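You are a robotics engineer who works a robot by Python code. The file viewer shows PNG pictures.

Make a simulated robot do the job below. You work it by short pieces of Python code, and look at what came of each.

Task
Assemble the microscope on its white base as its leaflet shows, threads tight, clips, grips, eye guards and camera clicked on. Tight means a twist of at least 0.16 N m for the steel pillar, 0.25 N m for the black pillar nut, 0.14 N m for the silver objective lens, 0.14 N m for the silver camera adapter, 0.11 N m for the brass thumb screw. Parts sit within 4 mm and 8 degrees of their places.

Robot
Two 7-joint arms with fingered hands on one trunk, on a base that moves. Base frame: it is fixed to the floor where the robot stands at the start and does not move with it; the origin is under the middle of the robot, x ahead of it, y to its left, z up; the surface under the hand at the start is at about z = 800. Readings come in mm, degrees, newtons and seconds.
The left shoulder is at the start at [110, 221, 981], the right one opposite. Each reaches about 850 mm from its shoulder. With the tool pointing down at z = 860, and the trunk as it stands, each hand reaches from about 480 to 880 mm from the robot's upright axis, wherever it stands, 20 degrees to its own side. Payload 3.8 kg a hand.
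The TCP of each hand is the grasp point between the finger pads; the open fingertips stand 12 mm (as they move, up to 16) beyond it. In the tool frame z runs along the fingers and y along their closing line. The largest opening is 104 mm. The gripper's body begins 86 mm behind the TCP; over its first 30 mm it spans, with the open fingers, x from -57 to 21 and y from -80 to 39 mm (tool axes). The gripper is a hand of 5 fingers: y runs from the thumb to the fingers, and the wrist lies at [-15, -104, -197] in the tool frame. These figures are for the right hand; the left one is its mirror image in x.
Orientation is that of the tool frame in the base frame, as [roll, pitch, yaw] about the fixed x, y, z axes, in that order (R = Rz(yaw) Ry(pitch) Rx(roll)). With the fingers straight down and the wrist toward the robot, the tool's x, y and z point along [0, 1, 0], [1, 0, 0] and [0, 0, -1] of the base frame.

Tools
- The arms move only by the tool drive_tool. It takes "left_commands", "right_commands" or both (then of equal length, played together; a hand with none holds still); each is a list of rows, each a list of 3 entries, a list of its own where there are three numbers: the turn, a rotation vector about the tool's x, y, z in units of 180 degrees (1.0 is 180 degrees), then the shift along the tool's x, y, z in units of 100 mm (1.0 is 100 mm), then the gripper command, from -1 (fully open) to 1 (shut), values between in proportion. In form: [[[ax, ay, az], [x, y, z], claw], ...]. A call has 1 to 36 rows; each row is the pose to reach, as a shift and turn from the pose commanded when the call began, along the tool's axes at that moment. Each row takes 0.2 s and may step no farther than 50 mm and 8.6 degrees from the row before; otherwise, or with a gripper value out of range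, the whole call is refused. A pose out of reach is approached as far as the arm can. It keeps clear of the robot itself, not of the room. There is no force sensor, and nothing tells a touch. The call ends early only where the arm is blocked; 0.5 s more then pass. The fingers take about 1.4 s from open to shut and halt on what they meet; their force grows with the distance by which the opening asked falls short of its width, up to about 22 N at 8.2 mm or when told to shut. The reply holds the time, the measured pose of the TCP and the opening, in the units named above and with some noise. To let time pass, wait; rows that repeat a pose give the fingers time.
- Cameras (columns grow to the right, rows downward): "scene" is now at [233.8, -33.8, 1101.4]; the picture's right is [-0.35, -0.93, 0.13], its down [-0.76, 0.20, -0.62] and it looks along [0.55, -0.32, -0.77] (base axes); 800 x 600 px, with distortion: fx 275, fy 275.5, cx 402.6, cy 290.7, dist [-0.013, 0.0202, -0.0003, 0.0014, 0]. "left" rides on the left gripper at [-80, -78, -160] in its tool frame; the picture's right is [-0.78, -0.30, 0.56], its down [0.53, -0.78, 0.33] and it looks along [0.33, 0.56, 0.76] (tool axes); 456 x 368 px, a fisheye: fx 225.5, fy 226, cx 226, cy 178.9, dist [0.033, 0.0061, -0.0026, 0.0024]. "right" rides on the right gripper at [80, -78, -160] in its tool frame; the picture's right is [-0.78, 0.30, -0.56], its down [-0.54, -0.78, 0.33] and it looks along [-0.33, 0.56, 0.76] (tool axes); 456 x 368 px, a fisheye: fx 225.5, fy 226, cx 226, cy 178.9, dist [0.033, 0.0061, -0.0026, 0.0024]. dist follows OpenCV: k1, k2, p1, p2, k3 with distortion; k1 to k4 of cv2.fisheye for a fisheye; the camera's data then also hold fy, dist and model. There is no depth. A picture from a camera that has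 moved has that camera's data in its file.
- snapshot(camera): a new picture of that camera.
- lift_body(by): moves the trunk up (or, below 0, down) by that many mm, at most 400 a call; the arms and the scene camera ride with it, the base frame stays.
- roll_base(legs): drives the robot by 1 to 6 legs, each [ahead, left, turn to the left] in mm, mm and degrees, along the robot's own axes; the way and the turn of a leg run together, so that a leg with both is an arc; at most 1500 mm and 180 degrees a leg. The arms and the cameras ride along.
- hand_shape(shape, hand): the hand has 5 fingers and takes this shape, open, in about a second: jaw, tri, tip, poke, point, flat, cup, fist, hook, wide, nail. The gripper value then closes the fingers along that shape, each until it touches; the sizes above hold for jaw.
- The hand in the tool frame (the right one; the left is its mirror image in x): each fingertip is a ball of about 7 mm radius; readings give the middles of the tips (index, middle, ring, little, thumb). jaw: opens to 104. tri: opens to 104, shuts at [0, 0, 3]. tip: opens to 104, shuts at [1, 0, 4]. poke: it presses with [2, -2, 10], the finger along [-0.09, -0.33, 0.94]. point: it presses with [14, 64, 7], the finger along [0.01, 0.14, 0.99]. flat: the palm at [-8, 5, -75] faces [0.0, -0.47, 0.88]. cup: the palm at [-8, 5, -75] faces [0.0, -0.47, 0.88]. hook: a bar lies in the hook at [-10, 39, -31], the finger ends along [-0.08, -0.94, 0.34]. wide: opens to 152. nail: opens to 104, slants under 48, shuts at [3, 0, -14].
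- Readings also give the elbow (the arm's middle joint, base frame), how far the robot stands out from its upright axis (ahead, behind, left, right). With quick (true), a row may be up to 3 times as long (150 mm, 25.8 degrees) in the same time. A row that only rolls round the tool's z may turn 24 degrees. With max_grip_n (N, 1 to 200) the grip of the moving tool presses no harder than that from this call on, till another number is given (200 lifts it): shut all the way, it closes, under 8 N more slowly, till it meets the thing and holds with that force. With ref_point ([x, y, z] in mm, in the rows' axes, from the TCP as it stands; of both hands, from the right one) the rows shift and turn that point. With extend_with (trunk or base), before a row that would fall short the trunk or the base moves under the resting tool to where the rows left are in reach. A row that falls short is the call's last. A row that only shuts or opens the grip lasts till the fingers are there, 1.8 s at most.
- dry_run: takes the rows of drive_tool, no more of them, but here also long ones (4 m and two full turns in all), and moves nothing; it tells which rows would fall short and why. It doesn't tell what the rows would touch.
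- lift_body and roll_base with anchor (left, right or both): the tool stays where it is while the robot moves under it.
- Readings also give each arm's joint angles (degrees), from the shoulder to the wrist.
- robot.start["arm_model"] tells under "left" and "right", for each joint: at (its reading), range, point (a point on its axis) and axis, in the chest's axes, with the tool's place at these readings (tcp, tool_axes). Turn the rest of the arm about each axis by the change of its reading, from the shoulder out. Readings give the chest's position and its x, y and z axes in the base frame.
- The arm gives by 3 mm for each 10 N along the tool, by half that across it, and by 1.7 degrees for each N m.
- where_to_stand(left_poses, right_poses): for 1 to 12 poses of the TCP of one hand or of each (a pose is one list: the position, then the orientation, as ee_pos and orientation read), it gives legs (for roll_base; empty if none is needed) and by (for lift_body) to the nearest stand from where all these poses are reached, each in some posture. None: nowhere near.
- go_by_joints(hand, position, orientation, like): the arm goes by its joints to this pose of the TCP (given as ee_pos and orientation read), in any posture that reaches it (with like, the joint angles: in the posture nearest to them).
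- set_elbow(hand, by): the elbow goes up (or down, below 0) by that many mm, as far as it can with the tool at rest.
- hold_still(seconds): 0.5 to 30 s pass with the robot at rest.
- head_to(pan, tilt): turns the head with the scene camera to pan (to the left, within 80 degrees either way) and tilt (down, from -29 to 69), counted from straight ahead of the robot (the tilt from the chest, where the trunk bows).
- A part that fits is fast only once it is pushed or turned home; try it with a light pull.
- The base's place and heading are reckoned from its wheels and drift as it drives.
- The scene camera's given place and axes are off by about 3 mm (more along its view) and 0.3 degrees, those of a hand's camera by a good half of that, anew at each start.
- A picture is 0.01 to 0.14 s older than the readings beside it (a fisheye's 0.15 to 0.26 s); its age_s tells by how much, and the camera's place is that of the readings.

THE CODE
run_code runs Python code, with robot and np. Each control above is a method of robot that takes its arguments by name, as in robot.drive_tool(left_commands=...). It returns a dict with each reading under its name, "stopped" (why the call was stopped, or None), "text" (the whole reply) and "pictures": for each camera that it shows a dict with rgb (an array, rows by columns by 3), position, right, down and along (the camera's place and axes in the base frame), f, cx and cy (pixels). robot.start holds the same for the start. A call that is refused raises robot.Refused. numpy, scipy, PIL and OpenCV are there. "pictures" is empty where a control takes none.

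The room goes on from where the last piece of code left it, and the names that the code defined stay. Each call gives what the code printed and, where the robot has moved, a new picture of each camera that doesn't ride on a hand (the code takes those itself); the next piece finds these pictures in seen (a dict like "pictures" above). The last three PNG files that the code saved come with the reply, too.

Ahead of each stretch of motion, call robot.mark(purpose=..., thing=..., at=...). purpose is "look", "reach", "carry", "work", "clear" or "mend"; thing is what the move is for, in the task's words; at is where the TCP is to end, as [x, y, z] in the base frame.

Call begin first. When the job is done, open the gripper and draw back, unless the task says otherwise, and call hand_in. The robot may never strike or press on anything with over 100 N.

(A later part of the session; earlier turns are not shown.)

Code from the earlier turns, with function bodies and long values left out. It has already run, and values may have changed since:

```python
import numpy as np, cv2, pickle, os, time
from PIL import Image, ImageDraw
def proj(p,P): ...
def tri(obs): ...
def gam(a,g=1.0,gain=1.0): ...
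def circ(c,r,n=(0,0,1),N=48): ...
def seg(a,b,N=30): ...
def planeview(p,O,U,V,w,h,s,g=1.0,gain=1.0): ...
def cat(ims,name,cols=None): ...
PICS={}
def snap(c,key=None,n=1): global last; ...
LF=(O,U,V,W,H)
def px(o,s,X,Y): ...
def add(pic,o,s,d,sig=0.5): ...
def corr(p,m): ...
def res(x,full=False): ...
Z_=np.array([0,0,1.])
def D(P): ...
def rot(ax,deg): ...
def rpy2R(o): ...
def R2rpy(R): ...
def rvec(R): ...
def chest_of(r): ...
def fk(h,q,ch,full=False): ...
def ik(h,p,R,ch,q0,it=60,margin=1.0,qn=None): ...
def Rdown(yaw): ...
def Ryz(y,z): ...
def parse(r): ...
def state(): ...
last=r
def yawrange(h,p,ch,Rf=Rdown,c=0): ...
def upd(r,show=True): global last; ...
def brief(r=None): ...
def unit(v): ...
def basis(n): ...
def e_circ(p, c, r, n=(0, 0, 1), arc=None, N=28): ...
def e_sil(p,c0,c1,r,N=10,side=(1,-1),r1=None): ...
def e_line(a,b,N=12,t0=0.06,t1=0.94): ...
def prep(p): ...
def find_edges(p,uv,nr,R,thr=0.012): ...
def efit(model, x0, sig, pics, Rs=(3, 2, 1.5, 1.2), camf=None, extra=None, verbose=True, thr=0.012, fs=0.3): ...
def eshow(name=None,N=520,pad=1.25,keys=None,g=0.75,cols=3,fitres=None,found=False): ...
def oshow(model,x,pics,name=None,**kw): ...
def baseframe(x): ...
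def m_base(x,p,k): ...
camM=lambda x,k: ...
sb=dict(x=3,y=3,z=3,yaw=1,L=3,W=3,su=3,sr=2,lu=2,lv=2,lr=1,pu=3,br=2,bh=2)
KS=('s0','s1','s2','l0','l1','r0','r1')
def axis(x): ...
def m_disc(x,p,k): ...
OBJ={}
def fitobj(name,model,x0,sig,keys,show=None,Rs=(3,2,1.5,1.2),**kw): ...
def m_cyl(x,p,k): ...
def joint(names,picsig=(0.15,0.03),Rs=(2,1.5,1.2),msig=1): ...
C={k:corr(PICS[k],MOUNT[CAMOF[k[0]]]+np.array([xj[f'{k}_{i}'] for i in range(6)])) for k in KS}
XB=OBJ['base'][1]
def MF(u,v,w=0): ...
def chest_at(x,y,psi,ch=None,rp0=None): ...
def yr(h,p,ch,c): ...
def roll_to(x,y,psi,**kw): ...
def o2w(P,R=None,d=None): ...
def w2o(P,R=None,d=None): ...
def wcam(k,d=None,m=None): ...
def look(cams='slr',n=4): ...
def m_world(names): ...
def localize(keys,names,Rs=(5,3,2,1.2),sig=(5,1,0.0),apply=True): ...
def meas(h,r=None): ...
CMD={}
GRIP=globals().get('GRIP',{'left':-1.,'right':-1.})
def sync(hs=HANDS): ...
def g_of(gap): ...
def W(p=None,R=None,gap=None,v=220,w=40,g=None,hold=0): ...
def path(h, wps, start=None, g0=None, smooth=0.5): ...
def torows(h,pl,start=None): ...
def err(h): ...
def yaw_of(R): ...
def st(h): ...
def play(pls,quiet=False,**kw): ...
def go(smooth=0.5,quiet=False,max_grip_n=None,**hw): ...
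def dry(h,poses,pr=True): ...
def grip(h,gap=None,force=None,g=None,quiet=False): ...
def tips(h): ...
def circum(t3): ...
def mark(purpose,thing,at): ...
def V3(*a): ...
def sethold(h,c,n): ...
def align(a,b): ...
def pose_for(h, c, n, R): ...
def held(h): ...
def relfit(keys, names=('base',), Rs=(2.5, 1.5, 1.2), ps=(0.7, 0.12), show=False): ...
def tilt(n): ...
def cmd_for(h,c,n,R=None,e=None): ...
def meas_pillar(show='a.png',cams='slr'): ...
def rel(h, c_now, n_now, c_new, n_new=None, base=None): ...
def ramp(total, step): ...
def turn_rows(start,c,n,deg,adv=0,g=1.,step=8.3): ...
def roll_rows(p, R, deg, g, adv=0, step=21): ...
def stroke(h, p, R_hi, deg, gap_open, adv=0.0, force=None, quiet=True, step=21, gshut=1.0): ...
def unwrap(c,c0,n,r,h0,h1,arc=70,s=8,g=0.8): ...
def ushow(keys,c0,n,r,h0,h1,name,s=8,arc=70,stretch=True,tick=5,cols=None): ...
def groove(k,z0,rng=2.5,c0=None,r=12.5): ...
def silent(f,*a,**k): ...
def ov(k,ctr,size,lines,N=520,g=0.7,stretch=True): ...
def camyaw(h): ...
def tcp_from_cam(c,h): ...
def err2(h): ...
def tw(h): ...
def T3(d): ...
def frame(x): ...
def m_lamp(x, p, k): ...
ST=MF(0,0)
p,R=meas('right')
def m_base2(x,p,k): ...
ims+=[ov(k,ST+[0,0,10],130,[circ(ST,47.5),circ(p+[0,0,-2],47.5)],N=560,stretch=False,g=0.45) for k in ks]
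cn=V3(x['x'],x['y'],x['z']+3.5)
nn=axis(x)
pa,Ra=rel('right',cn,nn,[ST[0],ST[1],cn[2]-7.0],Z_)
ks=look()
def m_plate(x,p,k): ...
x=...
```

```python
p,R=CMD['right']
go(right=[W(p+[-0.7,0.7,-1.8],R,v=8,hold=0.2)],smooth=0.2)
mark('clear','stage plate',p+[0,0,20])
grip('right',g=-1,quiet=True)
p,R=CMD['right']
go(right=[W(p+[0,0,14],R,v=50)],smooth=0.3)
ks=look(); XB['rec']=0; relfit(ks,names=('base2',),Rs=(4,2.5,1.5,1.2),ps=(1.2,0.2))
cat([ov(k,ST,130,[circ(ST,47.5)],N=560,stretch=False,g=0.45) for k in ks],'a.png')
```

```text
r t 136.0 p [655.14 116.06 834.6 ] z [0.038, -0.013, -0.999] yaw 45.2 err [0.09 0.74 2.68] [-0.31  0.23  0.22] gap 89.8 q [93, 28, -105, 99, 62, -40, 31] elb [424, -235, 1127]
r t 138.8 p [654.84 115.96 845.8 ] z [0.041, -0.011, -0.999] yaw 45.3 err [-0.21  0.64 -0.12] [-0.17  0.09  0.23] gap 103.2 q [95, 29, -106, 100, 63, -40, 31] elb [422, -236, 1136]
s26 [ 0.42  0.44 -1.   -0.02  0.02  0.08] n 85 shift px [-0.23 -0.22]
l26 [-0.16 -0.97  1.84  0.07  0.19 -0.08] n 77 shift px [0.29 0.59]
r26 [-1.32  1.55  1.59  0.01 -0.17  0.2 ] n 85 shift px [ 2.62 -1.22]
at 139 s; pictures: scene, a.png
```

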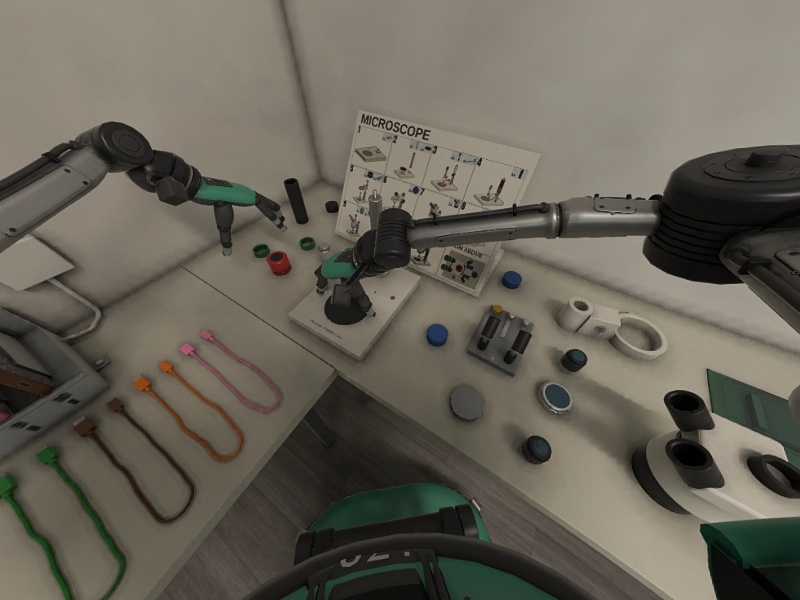

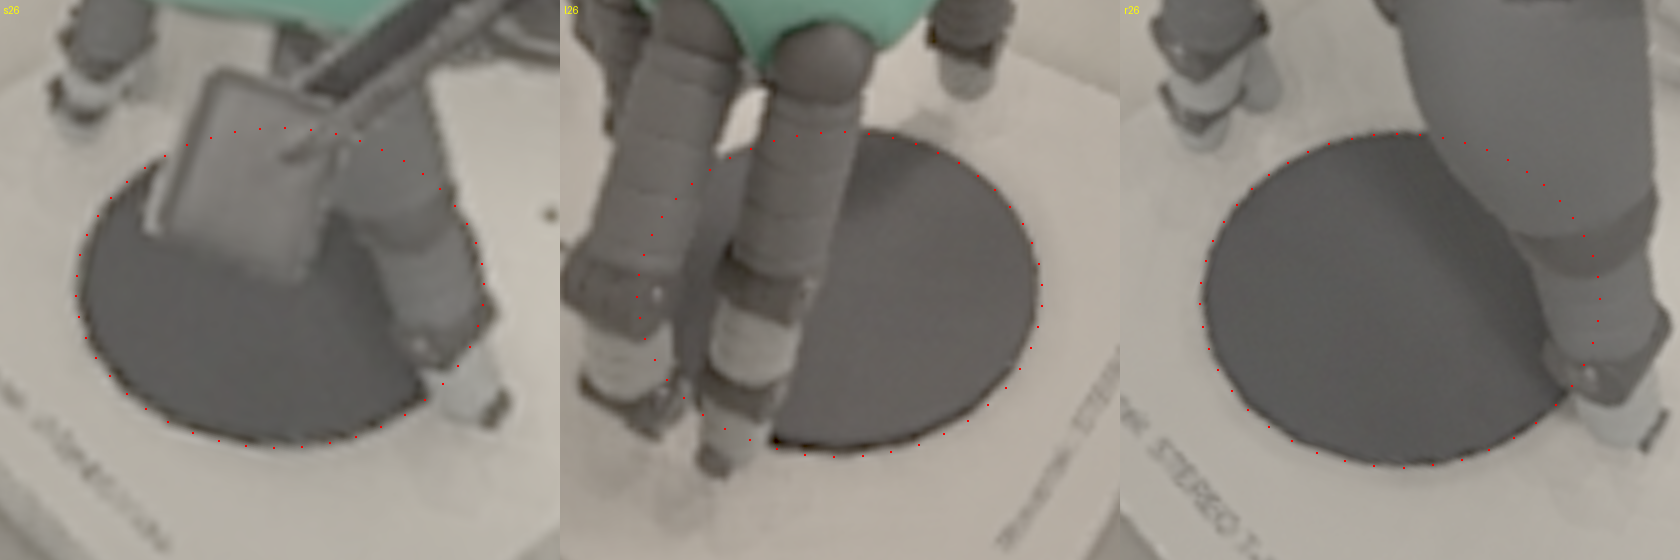

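```python
BLp=tri([(C['s1'],(471.5,255.5)),(C['s0'],(197.5,136.5)),(C['l0'],(269.5,85)),(C['r0'],(164,49)),(C['l4'],(216.5,140.5))]);print(BLp)
O,U,V,Wd,H=LF
def panel(k,u0,v0,w,h,s=6,off=0):
    n=np.cross(U,V); a=planeview(C[k],O+U*u0+V*v0+n*off,U,V,w,h,s).astype(np.float32); lo,hi=np.percentile(a,[0.5,99]); a=np.clip((a-lo)/(hi-lo+1e-6)*245,0,255)
    im=Image.fromarray(a.astype(np.uint8)); ImageDraw.Draw(im).text((4,4),k,fill=(255,0,0)); return im
def res_at(k,P):
    c=C[k]; q=proj(c,[P,P+U,P+V]); Hh,Ww=c['rgb'].shape[:2]
    if not(0<q[0,0]<Ww and 0<q[0,1]<Hh) or (P-c['position'])@c['along']<0: return 0
    return np.sqrt(abs(np.linalg.det(np.array([q[1]-q[0],q[2]-q[0]]))))*(1.3 if k[0]=='s' else 1)
for nm,(u,v) in dict(p3=(265,90),p4=(365,90),fin=(265,265),above=(370,255),p8=(370,175)).items():
    P=O+U*u+V*v; b=sorted(C,key=lambda k:-res_at(k,P))[:8]; print(nm,[(k,round(res_at(k,P),2)) for k in b])
cat([panel(k,210,20,205,105,s=4) for k in ('s0','s1','r6','r7','r8','r9')],'a.png',2)
cat([panel(k,210,195,205,105,s=4) for k in ('s0','s1','r6','r10','r11','r12')],'b.png',2)
```

```text
(array([932.34, 113.07, 801.39]), [[0.2, -0.1], [0.0, -0.2], [0.2, 0.0], [-0.4, 0.0], [-0.4, 0.2]])
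p3 [('s0', np.float64(0.88)), ('s1', np.float64(0.87)), ('r21', np.float64(0.75)), ('r26', np.float64(0.74)), ('r20', np.float64(0.71)), ('r12', np.float64(0.69)), ('r10', np.float64(0.69)), ('r11', np.float64(0.69))]
p4 [('s1', np.float64(1.23)), ('s0', np.float64(0.93)), ('s2', np.float64(0.74)), ('s11', np.float64(0.68)), ('s23', np.float64(0.68)), ('s6', np.float64(0.68)), ('s7', np.float64(0.68)), ('s26', np.float64(0.68))]
fin [('r25', np.float64(0.77)), ('r24', np.float64(0.77)), ('r26', np.float64(0.75)), ('s1', np.float64(0.71)), ('s0', np.float64(0.68)), ('r9', np.float64(0.58)), ('r8', np.float64(0.57)), ('s2', np.float64(0.55))]
above [('s1', np.float64(0.96)), ('s0', np.float64(0.74)), ('s2', np.float64(0.71)), ('r9', np.float64(0.64)), ('r8', np.float64(0.64)), ('r7', np.float64(0.61)), ('r6', np.float64(0.6)), ('r23', np.float64(0.57))]
p8 [('s1', np.float64(1.08)), ('r7', np.float64(0.84)), ('r6', np.float64(0.83)), ('s0', np.float64(0.82)), ('s2', np.float64(0.73)), ('s11', np.float64(0.62)), ('s23', np.float64(0.62)), ('s7', np.float64(0.62))]
at 139 s; pictures: a.png, b.png
```

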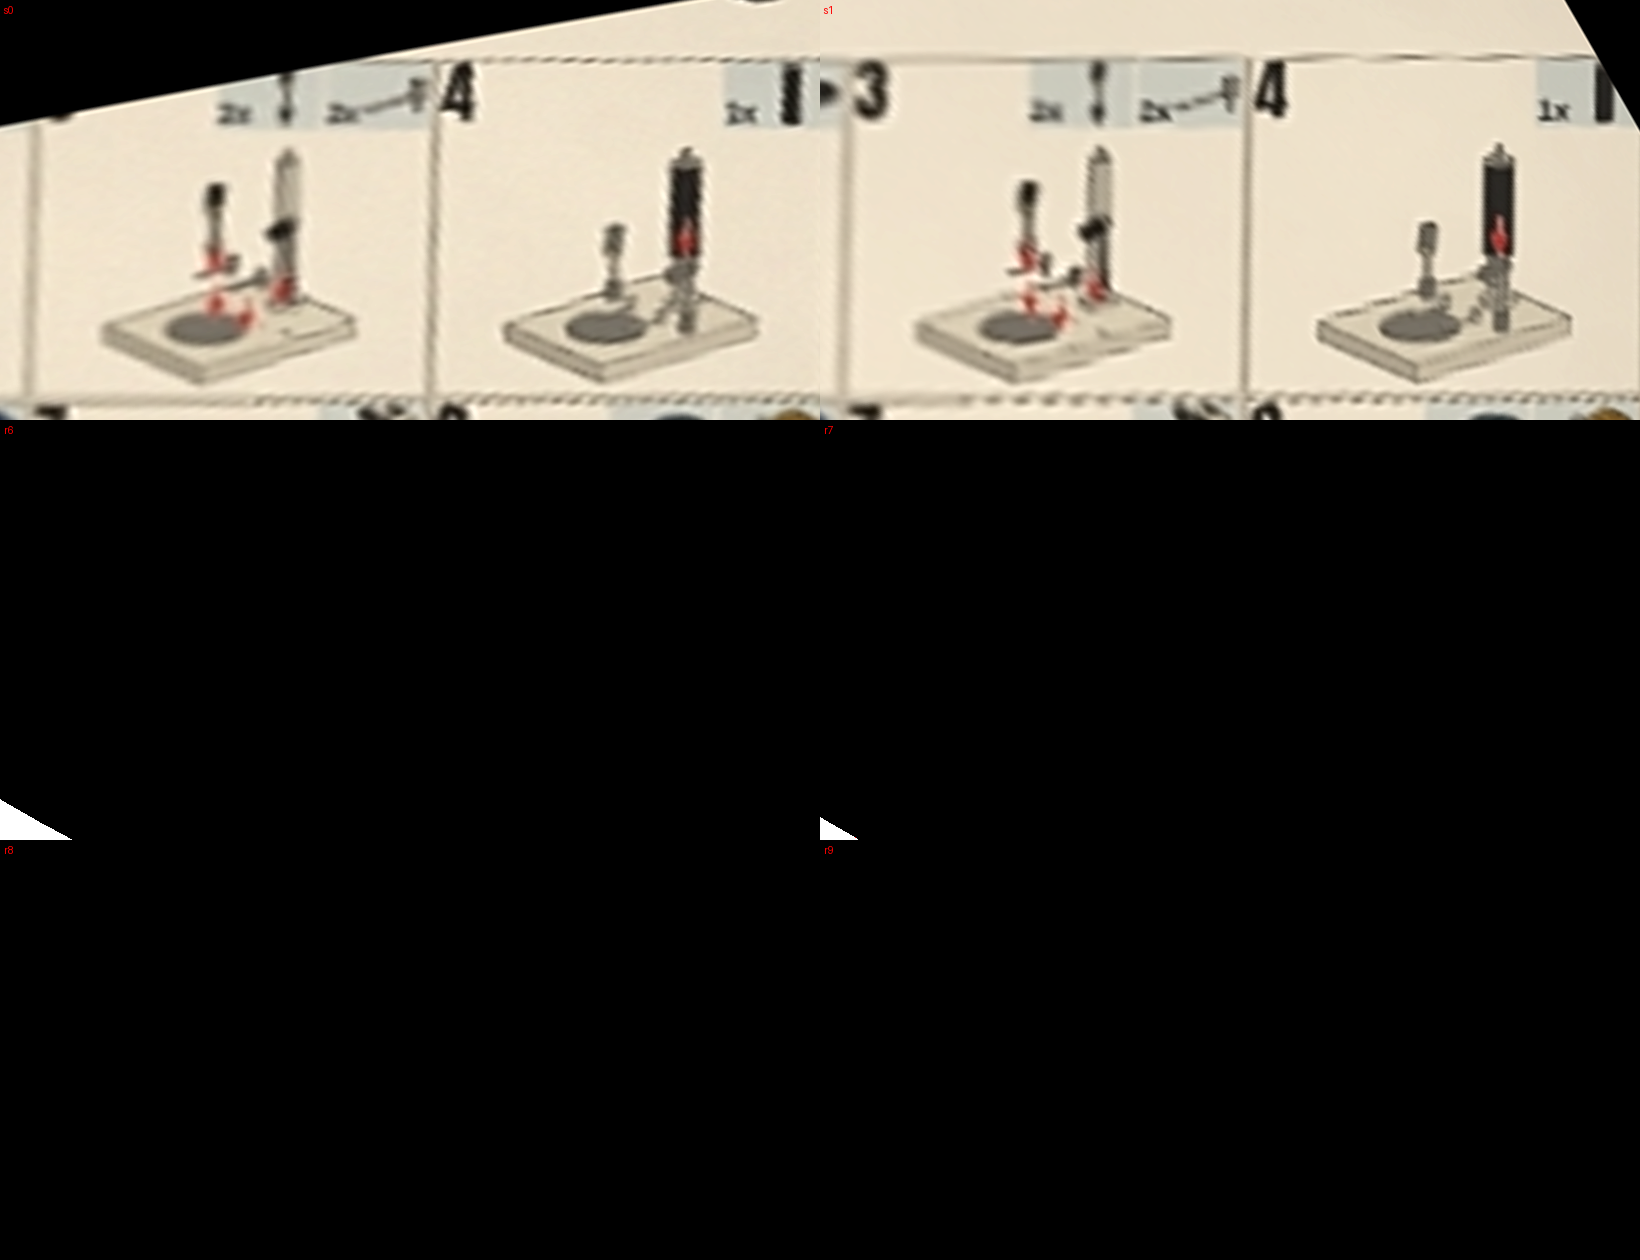

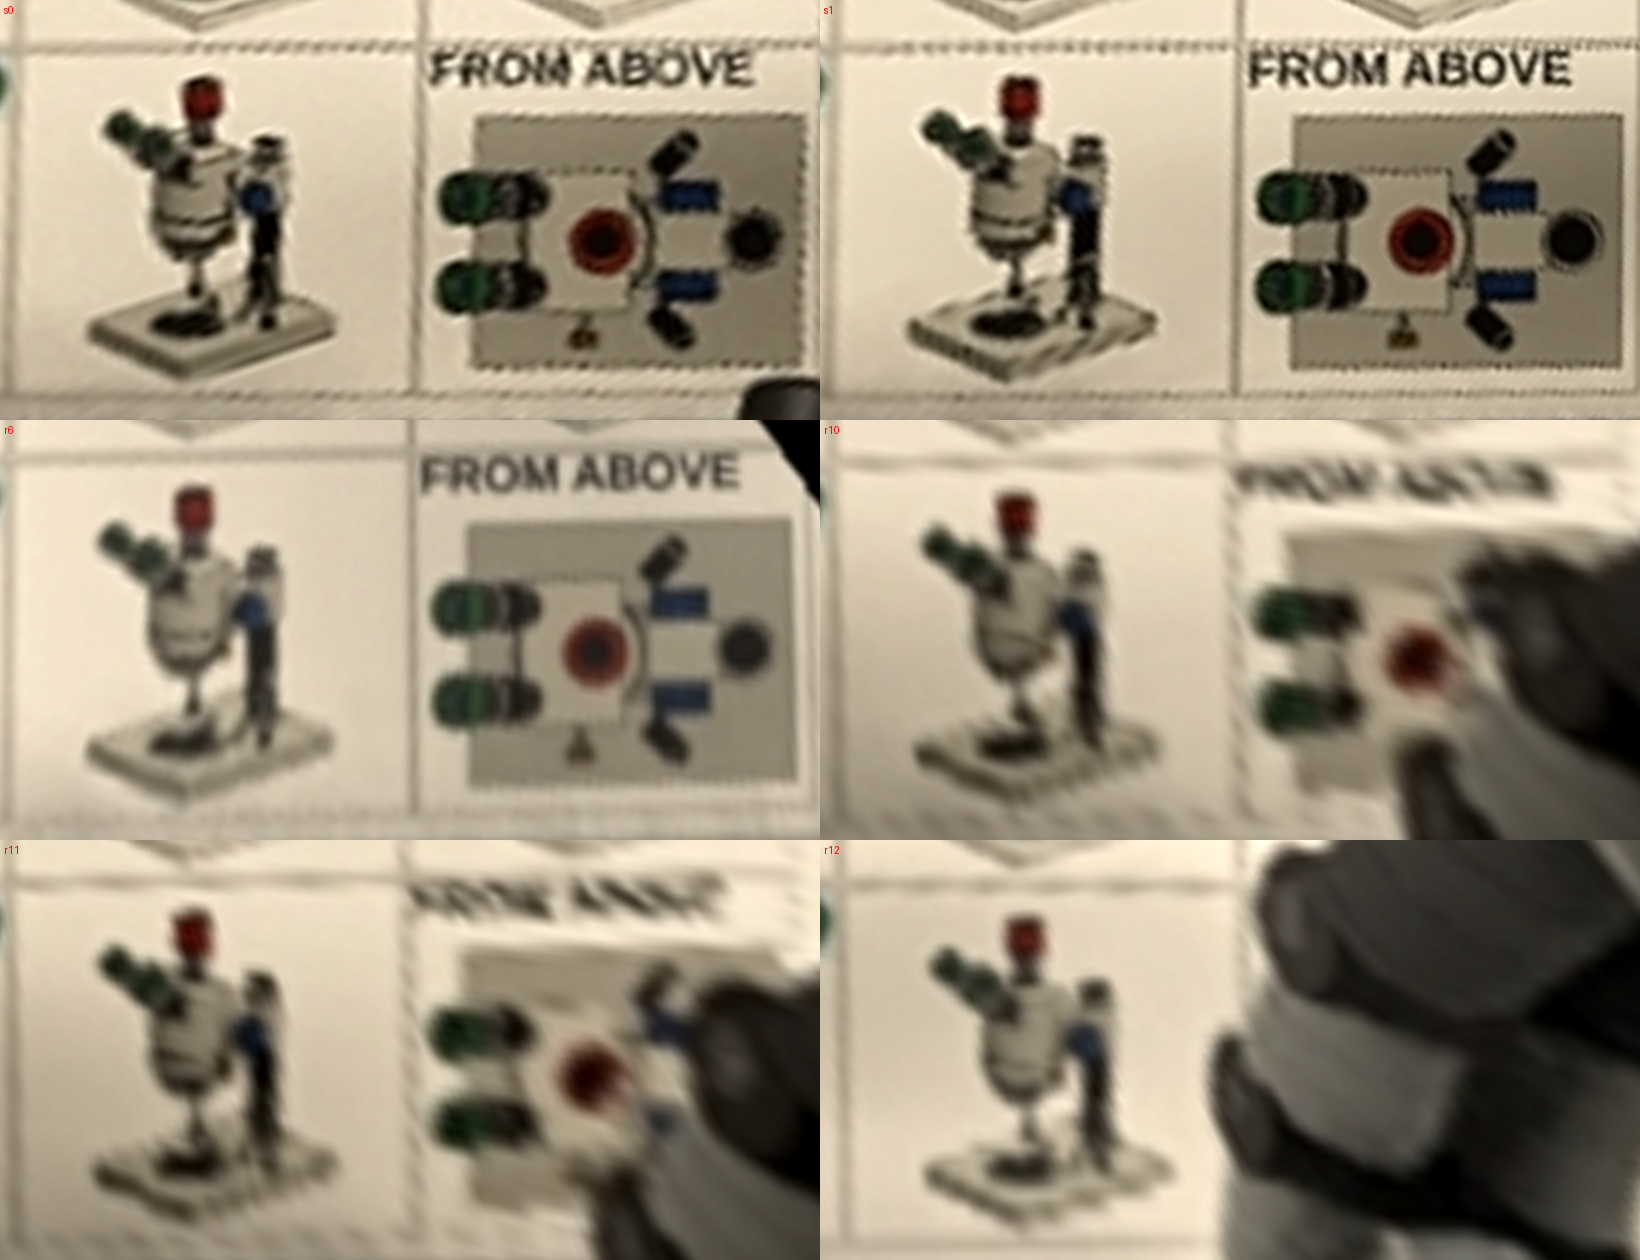

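```python
def fuse(keys,u0,v0,w,h,s=8,ref='s1',thr=0.8):
    def pv(k): return planeview(C[k],O+U*u0+V*v0,U,V,w,h,s).astype(np.float32)
    R0=pv(ref); g0=cv2.GaussianBlur(R0.mean(2),(0,0),s*0.8); acc=0; ws=0; used=[]
    for k in keys:
        a=pv(k); g=cv2.GaussianBlur(a.mean(2),(0,0),s*0.6); M=np.eye(2,3,dtype=np.float32)
        try:
            sh,_=cv2.phaseCorrelate(g0,g,cv2.createHanningWindow(g.shape[::-1],cv2.CV_32F)); 
            if np.hypot(*sh)<8*s: M[:,2]=sh
            cc,M=cv2.findTransformECC(g0,g,M,cv2.MOTION_AFFINE,(3,80,1e-5))
        except Exception: continue
        if cc<thr: continue
        b=cv2.warpAffine(a,M,g.shape[::-1],flags=cv2.INTER_CUBIC+cv2.WARP_INVERSE_MAP,borderMode=cv2.BORDER_REPLICATE)
        b=b/np.percentile(b,80,axis=(0,1))*220; wt=res_at(k,O+U*(u0+w/2)+V*(v0+h/2))**4; acc=acc+b*wt; ws+=wt; used.append((k,round(cc,2)))
    print(used); f=acc/ws
    f=f+1.2*(f-cv2.GaussianBlur(f,(0,0),s*1.1))
    return np.clip(f,0,255).astype(np.uint8)
allk=[k for k in C]
a=fuse(allk,228,35,92,85,s=9,thr=0.9); b=fuse(allk,328,35,92,85,s=9,thr=0.9)
cat([a,b],'a.png')
cat([panel(k,228,35,92,85,s=4) for k in ('r20','r21','r26','r12','r10','r3','l3','s26')],'b.png',4)
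```

```text
[('s1', 1.0), ('s2', 0.98), ('l1', 0.96), ('r0', 0.95), ('r1', 0.92), ('r10', 0.98), ('s11', 0.98), ('r11', 0.98), ('s12', 0.98), ('r12', 0.98), ('s20', 0.98), ('r20', 0.98), ('s21', 0.98), ('r21', 0.98), ('s22', 0.98), ('s23', 0.98), ('s24', 0.98), ('s25', 0.98), ('r25', 0.93), ('s26', 0.98)]
[('s1', 1.0), ('s12', 0.94)]
at 139 s; pictures: a.png, b.png
```

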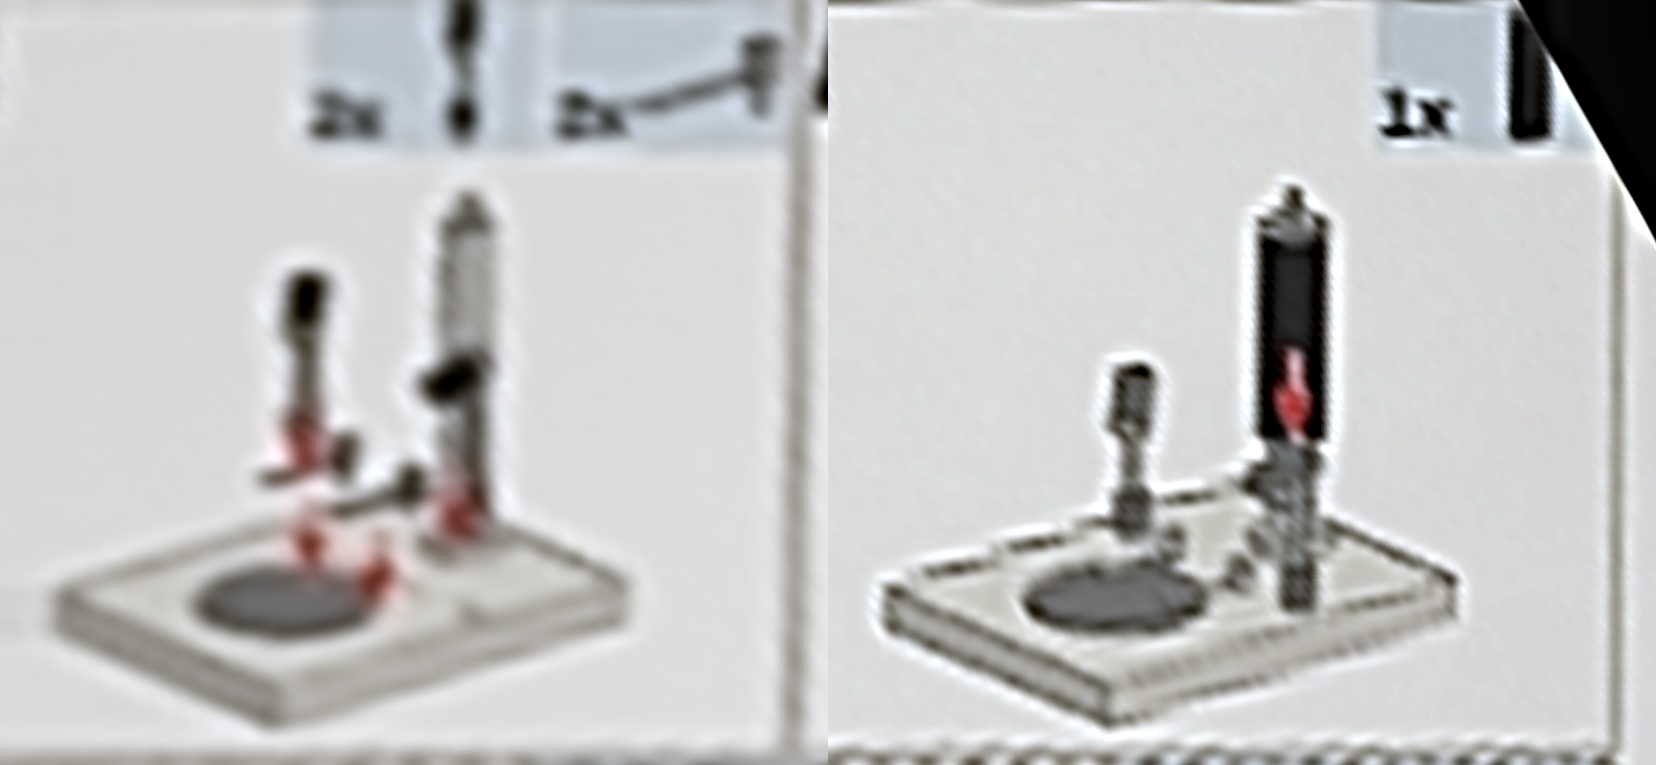

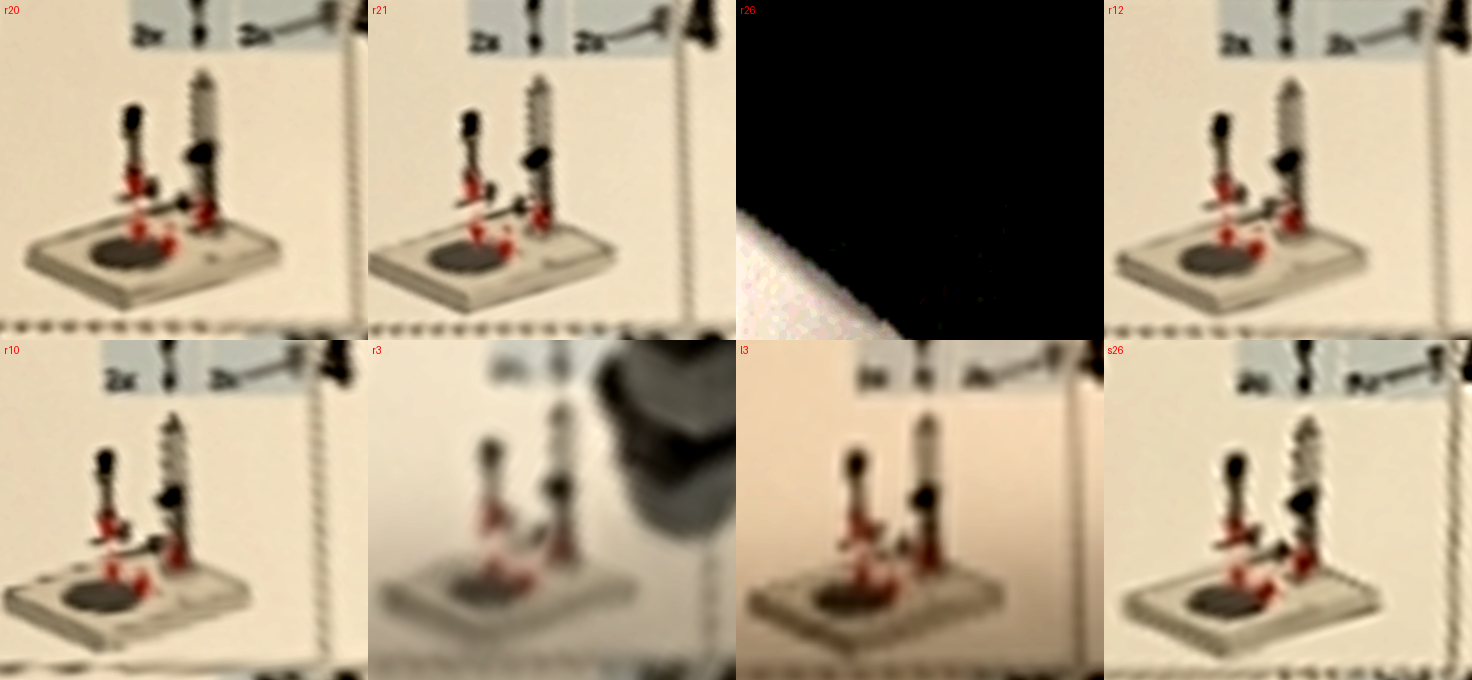

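```python
def toolview(k,h,plane='yz',off=8,s=2.2,g=0.55):
    p,R=o2w(np.array(PICS[k]['read'][h+'_ee_pos']),rpy2R(PICS[k]['read'][h+'_orientation']),PICS[k]['dr'])
    if plane=='yz': O_=p+R@V3(off,110,-260); U_=-R[:,1]; w=280; lab=lambda u:110-u
    else: O_=p+R@V3(130,off,-260); U_=-R[:,0]; w=280; lab=lambda u:130-u
    im=Image.fromarray(planeview(C[k],O_,U_,R[:,2],w,290,s,g=g)); d=ImageDraw.Draw(im)
    for u in range(10,w,20):
        d.text((u*s-8,2),str(lab(u)),fill=(255,255,0))
        for v in range(20,290,20): d.rectangle([u*s-.5,v*s-.5,u*s+.5,v*s+.5],fill=(255,0,255))
    for v in range(20,290,20): d.text((2,v*s-5),str(v-260),fill=(255,255,0))
    v=R.T@unit(C[k]['position']-p); d.text((40,20),f'{k} {plane} view {v.round(2)}',fill=(0,255,255))
    return im
cat([toolview('s6','right'),toolview('s10','right',off=-10),toolview('r22','left',off=-8),toolview('l24','right','xz',off=40),toolview('l25','right','xz',off=20),toolview('r4','left',off=-8)],'a.png',3)
```

```text
at 139 s; pictures: a.png
```

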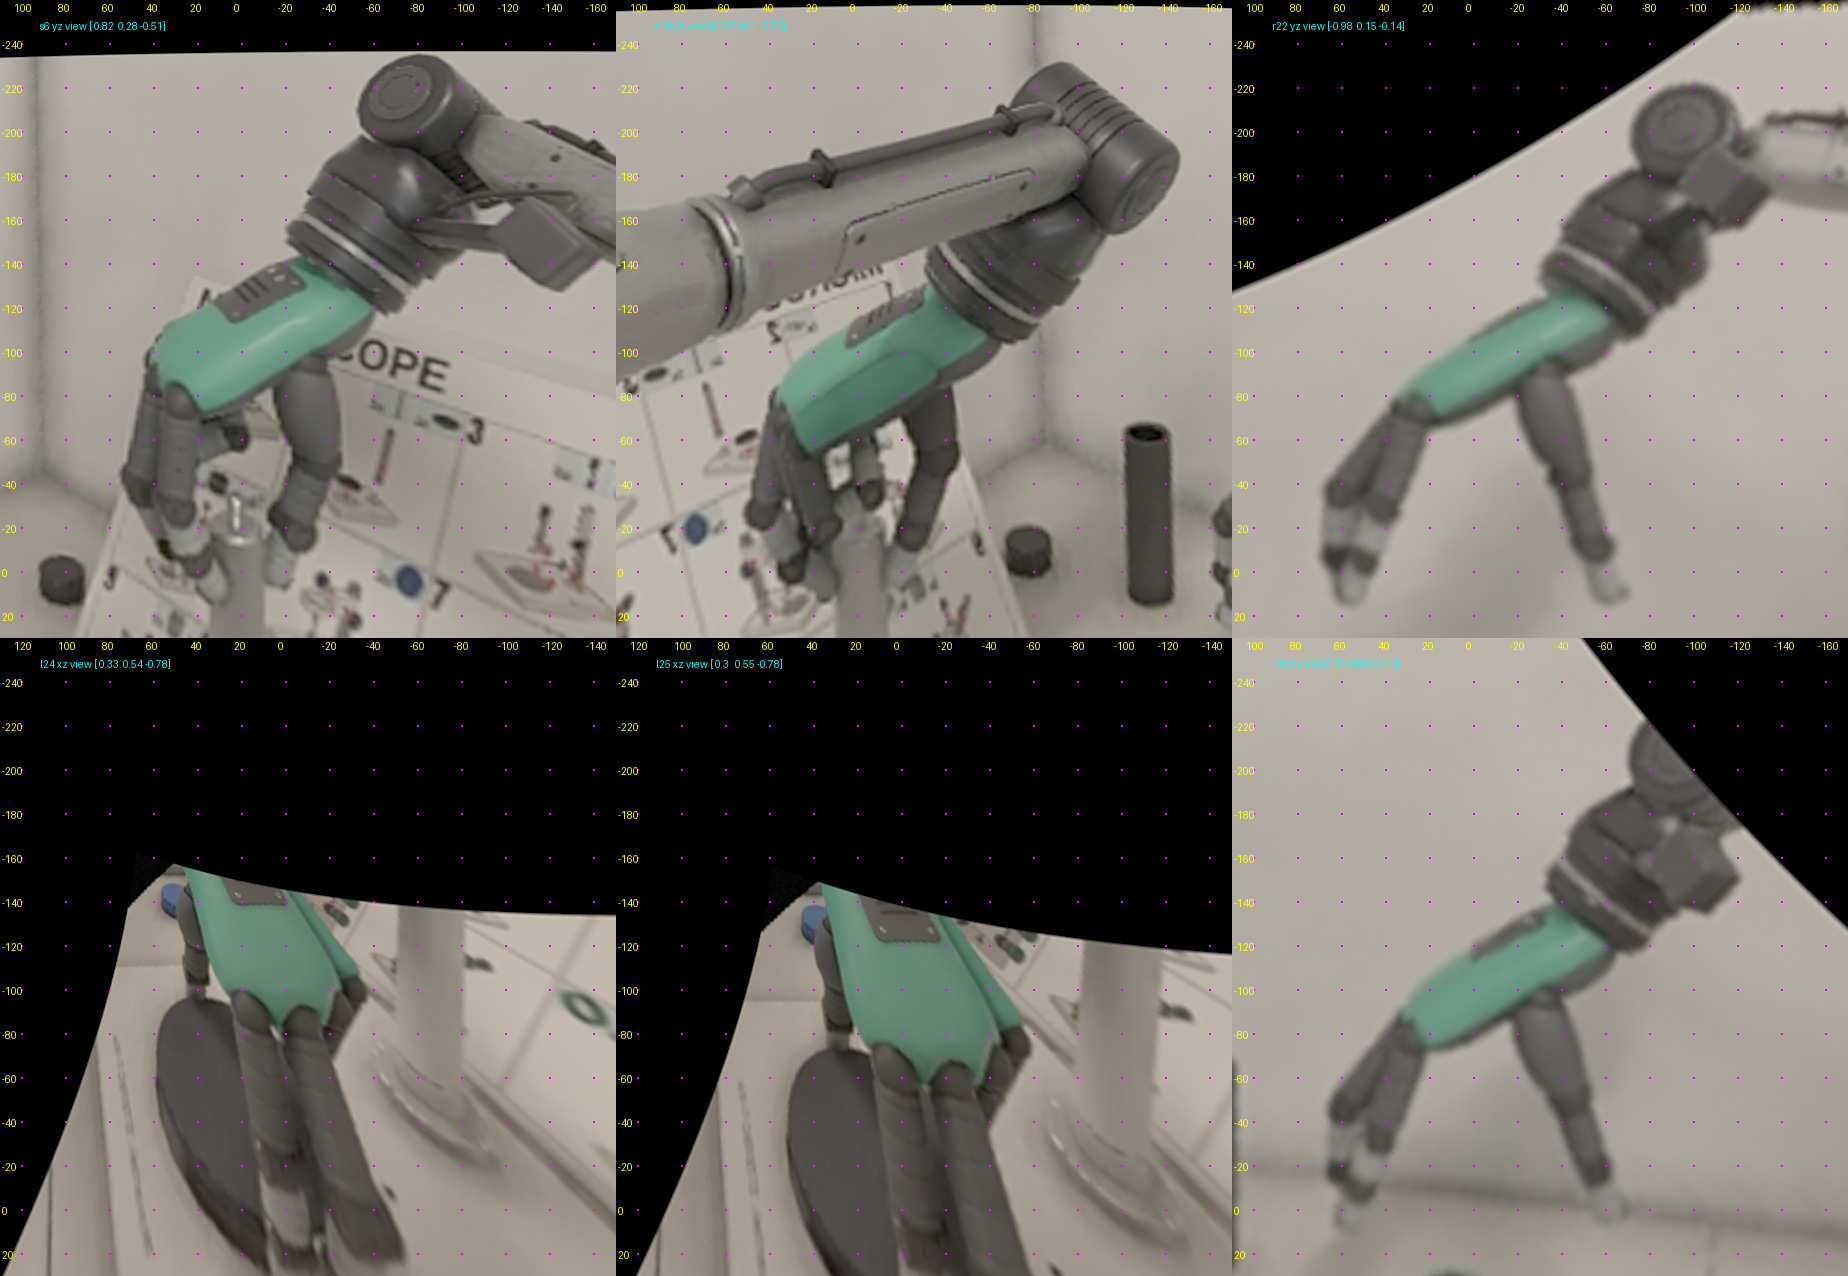

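```python
mark('reach','stage clip',[523,-224,822])
upd(robot.hand_shape(shape='tip',hand='right')); GRIP['right']=-1.; print(tips('right'),last['right_finger_gap']); st('right')
coll = r'''
def chain(pts,rs,n=4):
    o=[]
    for i in range(len(pts)-1):
        for t in np.linspace(0,1,n,endpoint=False): o.append(np.r_[np.array(pts[i])*(1-t)+np.array(pts[i+1])*t,rs[i]*(1-t)+rs[i+1]*t])
    o.append(np.r_[pts[-1],rs[-1]]); return o
def hand_spheres(h,shape,gap):
    f=(gap-16)/88.; L=lambda a,b:np.array(a,float)*(1-f)+np.array(b,float)*f; hy=gap/2+7; S=[];N=[]
    def add(nm,o): S.extend(o); N.extend([nm]*len(o))
    xi={'tip':1,'nail':1,'tri':8.7}.get(shape,6)
    add('index',chain([(13,28,-77),L((xi+2,28,-30),(xi+2,43,-32)),L((xi,25,-9),(xi,54,-12))],[10,9.5,8.5])); add('tipI',chain([L((xi,25,-9),(xi,54,-12)),(xi,hy,3.5)],[8.5,7],2)[1:])
    add('thumb',chain([(5,-30,-92),L((3,-33,-52),(2,-44,-47)),L((1,-26,-18),(0,-55,-14))],[15,12,9.5])); add('tipT',chain([L((1,-26,-18),(0,-55,-14)),(0,-hy-1,2.5)],[9.5,7],2)[1:])
    if shape in('tip','nail'): add('middle',chain([(-8,29,-80),(-9,22,-36),(-9,-2,-38),(-9,-8,-55)],[10,9.5,8.5,7]))
    else:
        xm=-8.7 if shape=='tri' else -11
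        add('middle',chain([(-8,29,-80),L((-9,43,-35),(-9,60,-39)),L((xm,29,-9),(xm,63,-12))],[10,9.5,8.5])); add('tipM',chain([L((xm,29,-9),(xm,63,-12)),(xm,hy,4)],[8.5,7],2)[1:])
    if shape in('jaw','wide'):
        add('ring',chain([(-29,26,-78),L((-29,40,-35),(-29,58,-40)),L((-28,28,-11),(-28,62,-15)),(-28,hy+1,0)],[10,9.5,8.5,7]))
        add('little',chain([(-48,21,-73),L((-46,32,-42),(-46,45,-48)),(-43,hy+1,-12-7*f)],[10,9,7]))
    else:
        add('ring',chain([(-29,26,-78),(-28,22,-34),(-26,-2,-38),(-25,-7,-55)],[10,9.5,8.5,7])); add('little',chain([(-48,21,-73),(-43,16,-36),(-39,-4,-42),(-36,-9,-57)],[10,9,8,7]))
    for x0,x1 in ((10,2),(-6,-9),(-24,-20),(-44,-32)): add('palm',chain([(x0,18,-84),((x0+x1)/2-1,-16,-100),(x1,-48,-119)],[14,15,16],3))
    add('wrist',chain([(-15,-61,-139),(-15,-80,-165)],[33,35],2)); add('wrist',[np.array([-15,-104,-197,40.])])
    add('cam',chain([(15,-85,-160),(70,-88,-172)],[8,7],3)+[np.array([84,-86,-172,26.])])
    S=np.array(S,float)
    if h=='left': S[:,0]*=-1
    return S,np.array(N)
def sd_cyl(c0,c1,r):
    c0=np.array(c0,float);c1=np.array(c1,float); Ln=np.linalg.norm(c1-c0); n=(c1-c0)/Ln; m=(c0+c1)/2
    def f(P):
        d=P-m; a=d@n; q=np.stack([np.linalg.norm(d-a[:,None]*n,axis=1)-r,np.abs(a)-Ln/2],1); return np.minimum(q.max(1),0)+np.linalg.norm(np.maximum(q,0),axis=1)
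    return f
def sd_box(c,R,half):
    c=np.array(c,float); half=np.array(half,float)
    def f(P):
        q=np.abs((P-c)@R)-half; return np.minimum(q.max(1),0)+np.linalg.norm(np.maximum(q,0),axis=1)
    return f
def sd_union(*fs): return lambda P:np.min([f(P) for f in fs],0)
def sd_post(x,y,z0,z1,r): return sd_cyl([x,y,z0],[x,y,z1],r)
def clear(h,p,R,shape,gap,skip=(),q=None,ch=None,top=3,env=None,notips=()):
    S,N=hand_spheres(h,shape,gap); P=S[:,:3]@R.T+p; r=S[:,3]
    if q is not None:
        t,Rt,J,AX=fk(h,q,ch or chest_of(last),True); J=o2w(J) if ch is None else J
        A=np.array(chain([J[1],J[3],J[4],J[5]],[55,62,38,30],5)); P=np.vstack([P,A[:,:3]]); r=np.r_[r,A[:,3]]; N=np.r_[N,['arm']*len(A)]
    o=[]
    for nm,f in (env or ENV).items():
        if nm in skip: continue
        d=f(P)-r
        if nm in notips: d=np.where(np.char.startswith(N,'tip'),1e3,d)
        i=d.argmin(); o.append((round(float(d[i]),1),nm,str(N[i])))
    return sorted(o)[:top]
def clear_path(h,pl,shape,skip=(),arm=True,pr=True,notips=(),ch=None,q0=None):
    q=np.array(last[h+'_joint angles'] if q0 is None else q0,float); worst={}; emax=0
    for i,(p,R,g) in enumerate(pl):
        if arm:
            q,e=ik(h,*(w2o(p,R) if ch is None else (p,R)),ch or chest_of(last),q,margin=0); emax=max(emax,e)
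        for d,nm,part in clear(h,p,R,shape,max(0,52*(1-g)),skip,q if arm else None,ch=ch,top=6,notips=notips):
            if nm not in worst or d<worst[nm][0]: worst[nm]=(d,nm,part,i)
    o=sorted(worst.values())[:5]
    if pr: print(h,'clear',o,'ik',round(emax,1),'rows',len(pl))
    return o
'''
exec(coll)
def sd_lamp(x):
    o,Rr=frame(x); a,b,n=Rr.T; el=np.radians(37); d=a*np.cos(el)-n*np.sin(el); hc=o+n*78.4+a*8.3
    return sd_union(sd_cyl(o,o+n*24,8.7),sd_cyl(o,o+n*78,4),sd_cyl(hc-17*d,hc+17*d,9.7))
def sd_clip(x,y,z,yaw):
    Rz=rot(Z_,yaw); return sd_union(sd_post(x,y,z,z+14,6.2),sd_box(V3(x,y,z+2)+Rz[:,0]*27,Rz,[26,4.5,1.5]))
RM=rot(Z_,XB['yaw']); RD=rot(Z_,-48.2)
ENV={}
ENV['desk']=sd_union(sd_box(RD@V3(495,0,784),RD,[255,1000,16]),sd_box(RD@V3(-400,755,784),RD,[640,250,16]))
ENV['wall']=lambda P:np.minimum(748-P@RD[:,0],1005-P@RD[:,1])
ENV['leaflet']=sd_box(O+U*Wd/2+V*H/2,np.array([U,V,np.cross(U,V)]).T,[Wd/2,H/2+3,3])
ENV['base']=sd_union(sd_box(V3(XB['x'],XB['y'],811),RM,[117.7,90.3,11]),sd_post(740.4,28.5,820,832,22))
ENV['pillar']=sd_union(sd_post(740.4,28.5,830,1008,12.5),sd_post(740.4,28.5,1000,1024,4.5))
ENV['holder']=sd_box([513.5,-169.6,806],rot(Z_,132.5),[65,45.5,6])
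ENV['lamp1']=sd_lamp(OBJ['lamp1'][1]); ENV['lamp2']=sd_lamp(OBJ['lamp2'][1])
ENV['clip1']=sd_clip(545.5,-204.3,812,132.5); ENV['clip2']=sd_clip(523,-224,812,132.5); ENV['screw']=sd_post(567.4,-183.8,812,827,9.5)
ENV['blue1']=sd_post(552.2,-45.9,800,816,21); ENV['blue2']=sd_post(647.3,-268.2,800,816,21); ENV['riser']=sd_post(410.6,-51.4,800,808,30)
ENV['cam']=sd_post(829.2,254.9,800,838,22.2); ENV['sleeve']=sd_post(1018.8,197.9,800,918,17)
ENV['lens']=sd_post(383,-201,800,815,27); ENV['ep1']=sd_post(320.5,-111.7,800,848,19)
ims=[ov(k,V3(420,-300,830),330,[],N=540,stretch=False,g=0.7) for k in ('s0','s26','r3')]
ims+=[ov(k,V3(915,190,810),330,[],N=540,stretch=False,g=0.7) for k in ('s26','l3','l4')]
cat(ims,'a.png',3)
```

```text
[[  0.   57.9   1.5]
 [ -9.3  -2.6 -45. ]
 [-24.4  -7.3 -54.4]
 [-36.2  -9.1 -62.1]
 [ -0.3 -59.2   2.2]] 96.4
r t 139.7 p [654.94 115.96 845.9 ] z [0.041, -0.008, -0.999] yaw 45.3 err [-0.11  0.64 -0.02] [-0.03  0.09  0.23] gap 96.4 q [95, 29, -106, 100, 63, -40, 31] elb [422, -236, 1136]
at 140 s; pictures: scene, a.png
```

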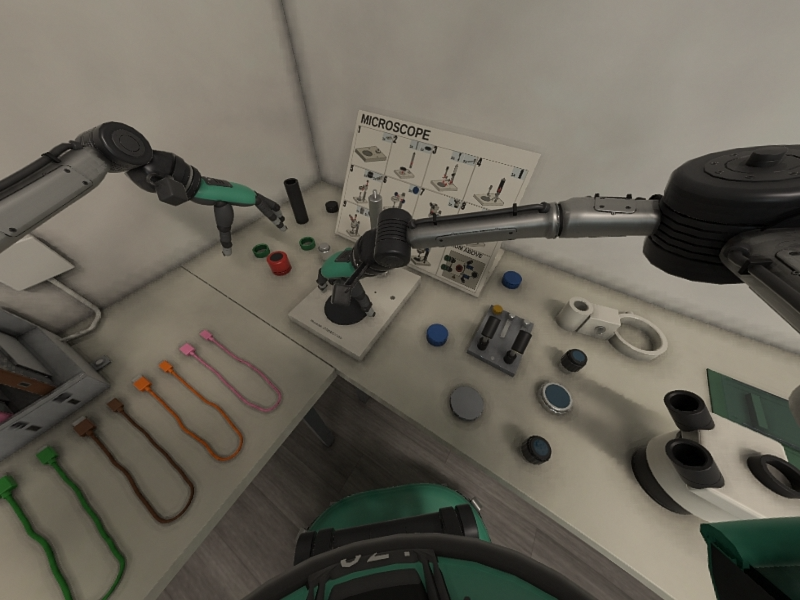

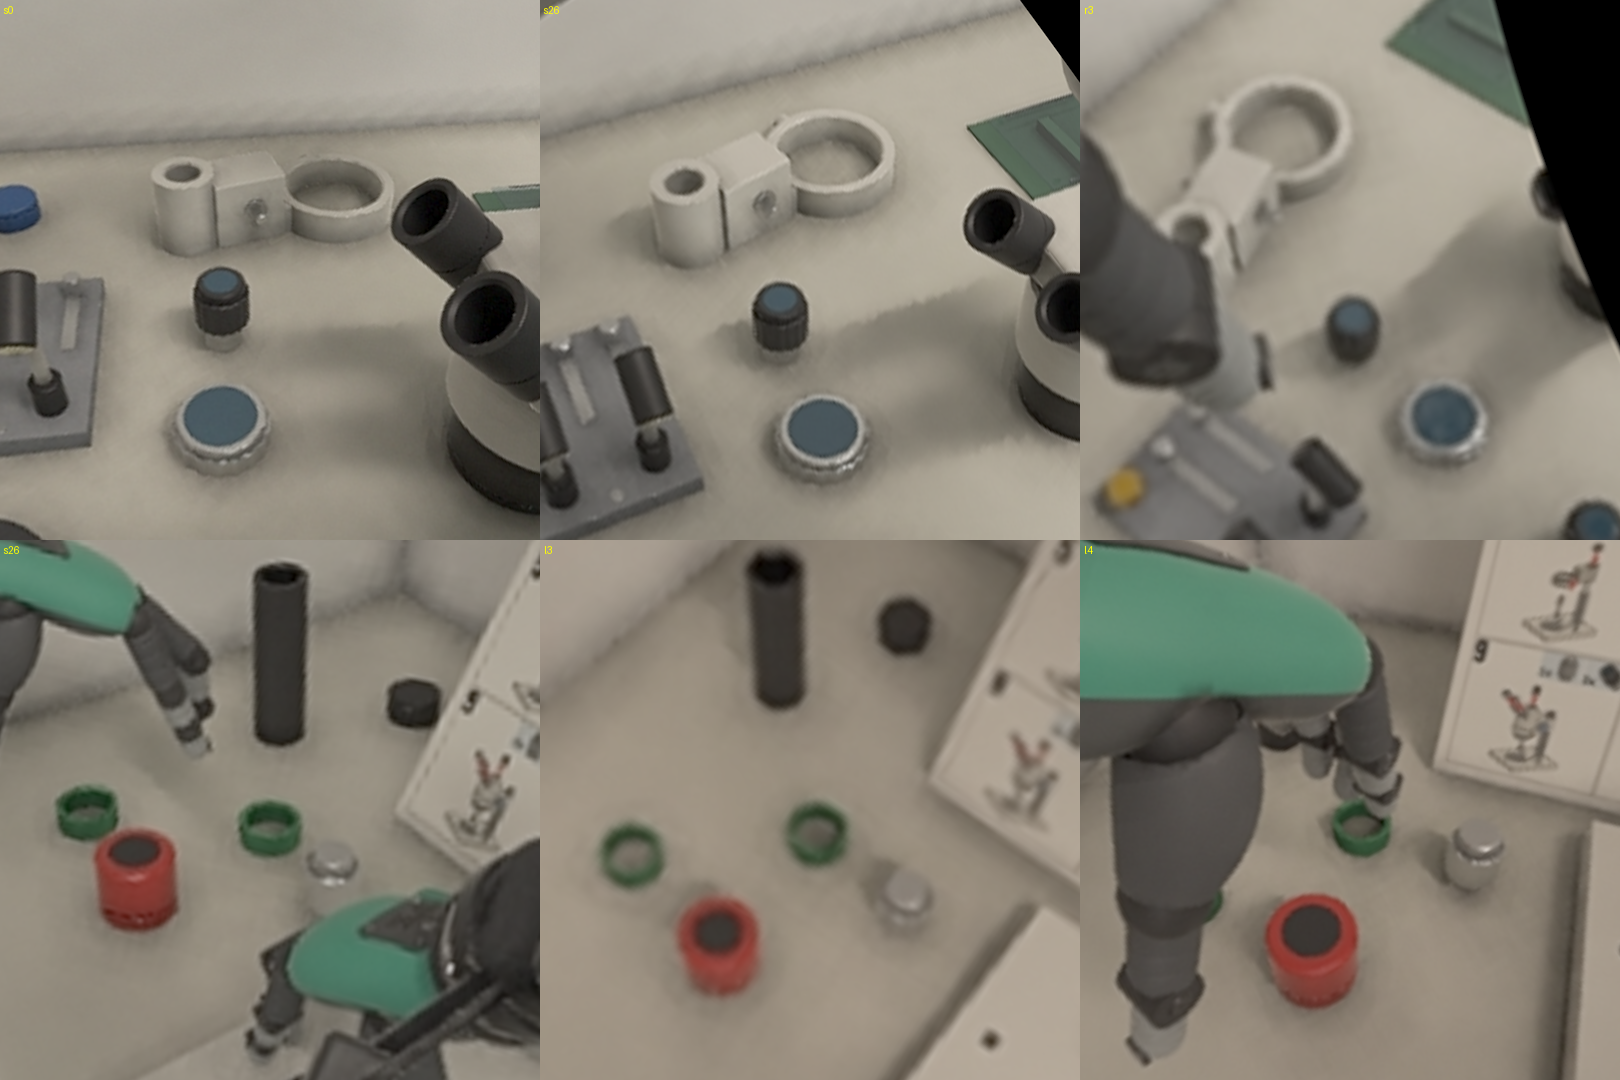

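```python
def tile(keys,ctr,size,N=540,**kw): return [ov(k,V3(*ctr),size,[],N=N,stretch=False,g=0.7,**kw) for k in keys]
tile(('s0','s26','r3'),(420,-300,830),330)
print('bore',T3(dict(s0=(183,172),s26=(144,181)))); print('ring',T3(dict(s0=(339,183),s26=(292,152),r3=(207,123)))); print('ep2',T3(dict(s0=(221,282),s26=(240,300),r3=(274,317)))); print('shaft',T3(dict(s0=(257,213),s26=(228,209),r3=(193,215))))
tile(('s26','l3','l4'),(915,190,810),330)
print('nut',T3(dict(s26=(414,155),l3=(364,80)))); print('g1',T3(dict(s26=(88,263),l3=(91,309)))); print('g2',T3(dict(s26=(270,279),l3=(277,287),l4=(281,280)))); print('adapter',T3(dict(s26=(333,315),l3=(369,347),l4=(398,296))))
ENV['head']=sd_union(sd_post(250,-282,800,900,48),sd_post(255,-275,890,965,70))
```

```text
bore (array([ 512.31, -325.19,  858.7 ]), [[-0.1, 0.2], [0.1, -0.2]])
ring (array([ 442.41, -428.13,  821.04]), [[0.0, 1.1], [1.1, -3.5], [-0.5, 2.8]])
ep2 (array([ 425.01, -256.77,  847.39]), [[0.1, 0.5], [-0.1, -0.9], [0.1, 0.4]])
shaft (array([ 462.7 , -345.88,  831.63]), [[0.7, 0.2], [1.1, -2.6], [-0.8, 3.2]])
nut (array([1049.83,  107.51,  817.84]), [[-0.0, 0.0], [0.0, -0.0]])
g1 (array([898.92, 301.2 , 816.08]), [[-0.1, 0.0], [0.1, -0.1]])
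g2 (array([901.46, 188.2 , 812.91]), [[-0.1, 0.6], [-1.2, -0.8], [1.1, -0.1]])
adapter (array([842.69, 144.05, 836.16]), [[1.1, 1.2], [-2.9, -0.7], [1.8, -0.8]])
at 140 s; pictures: none, as the robot has not moved
```

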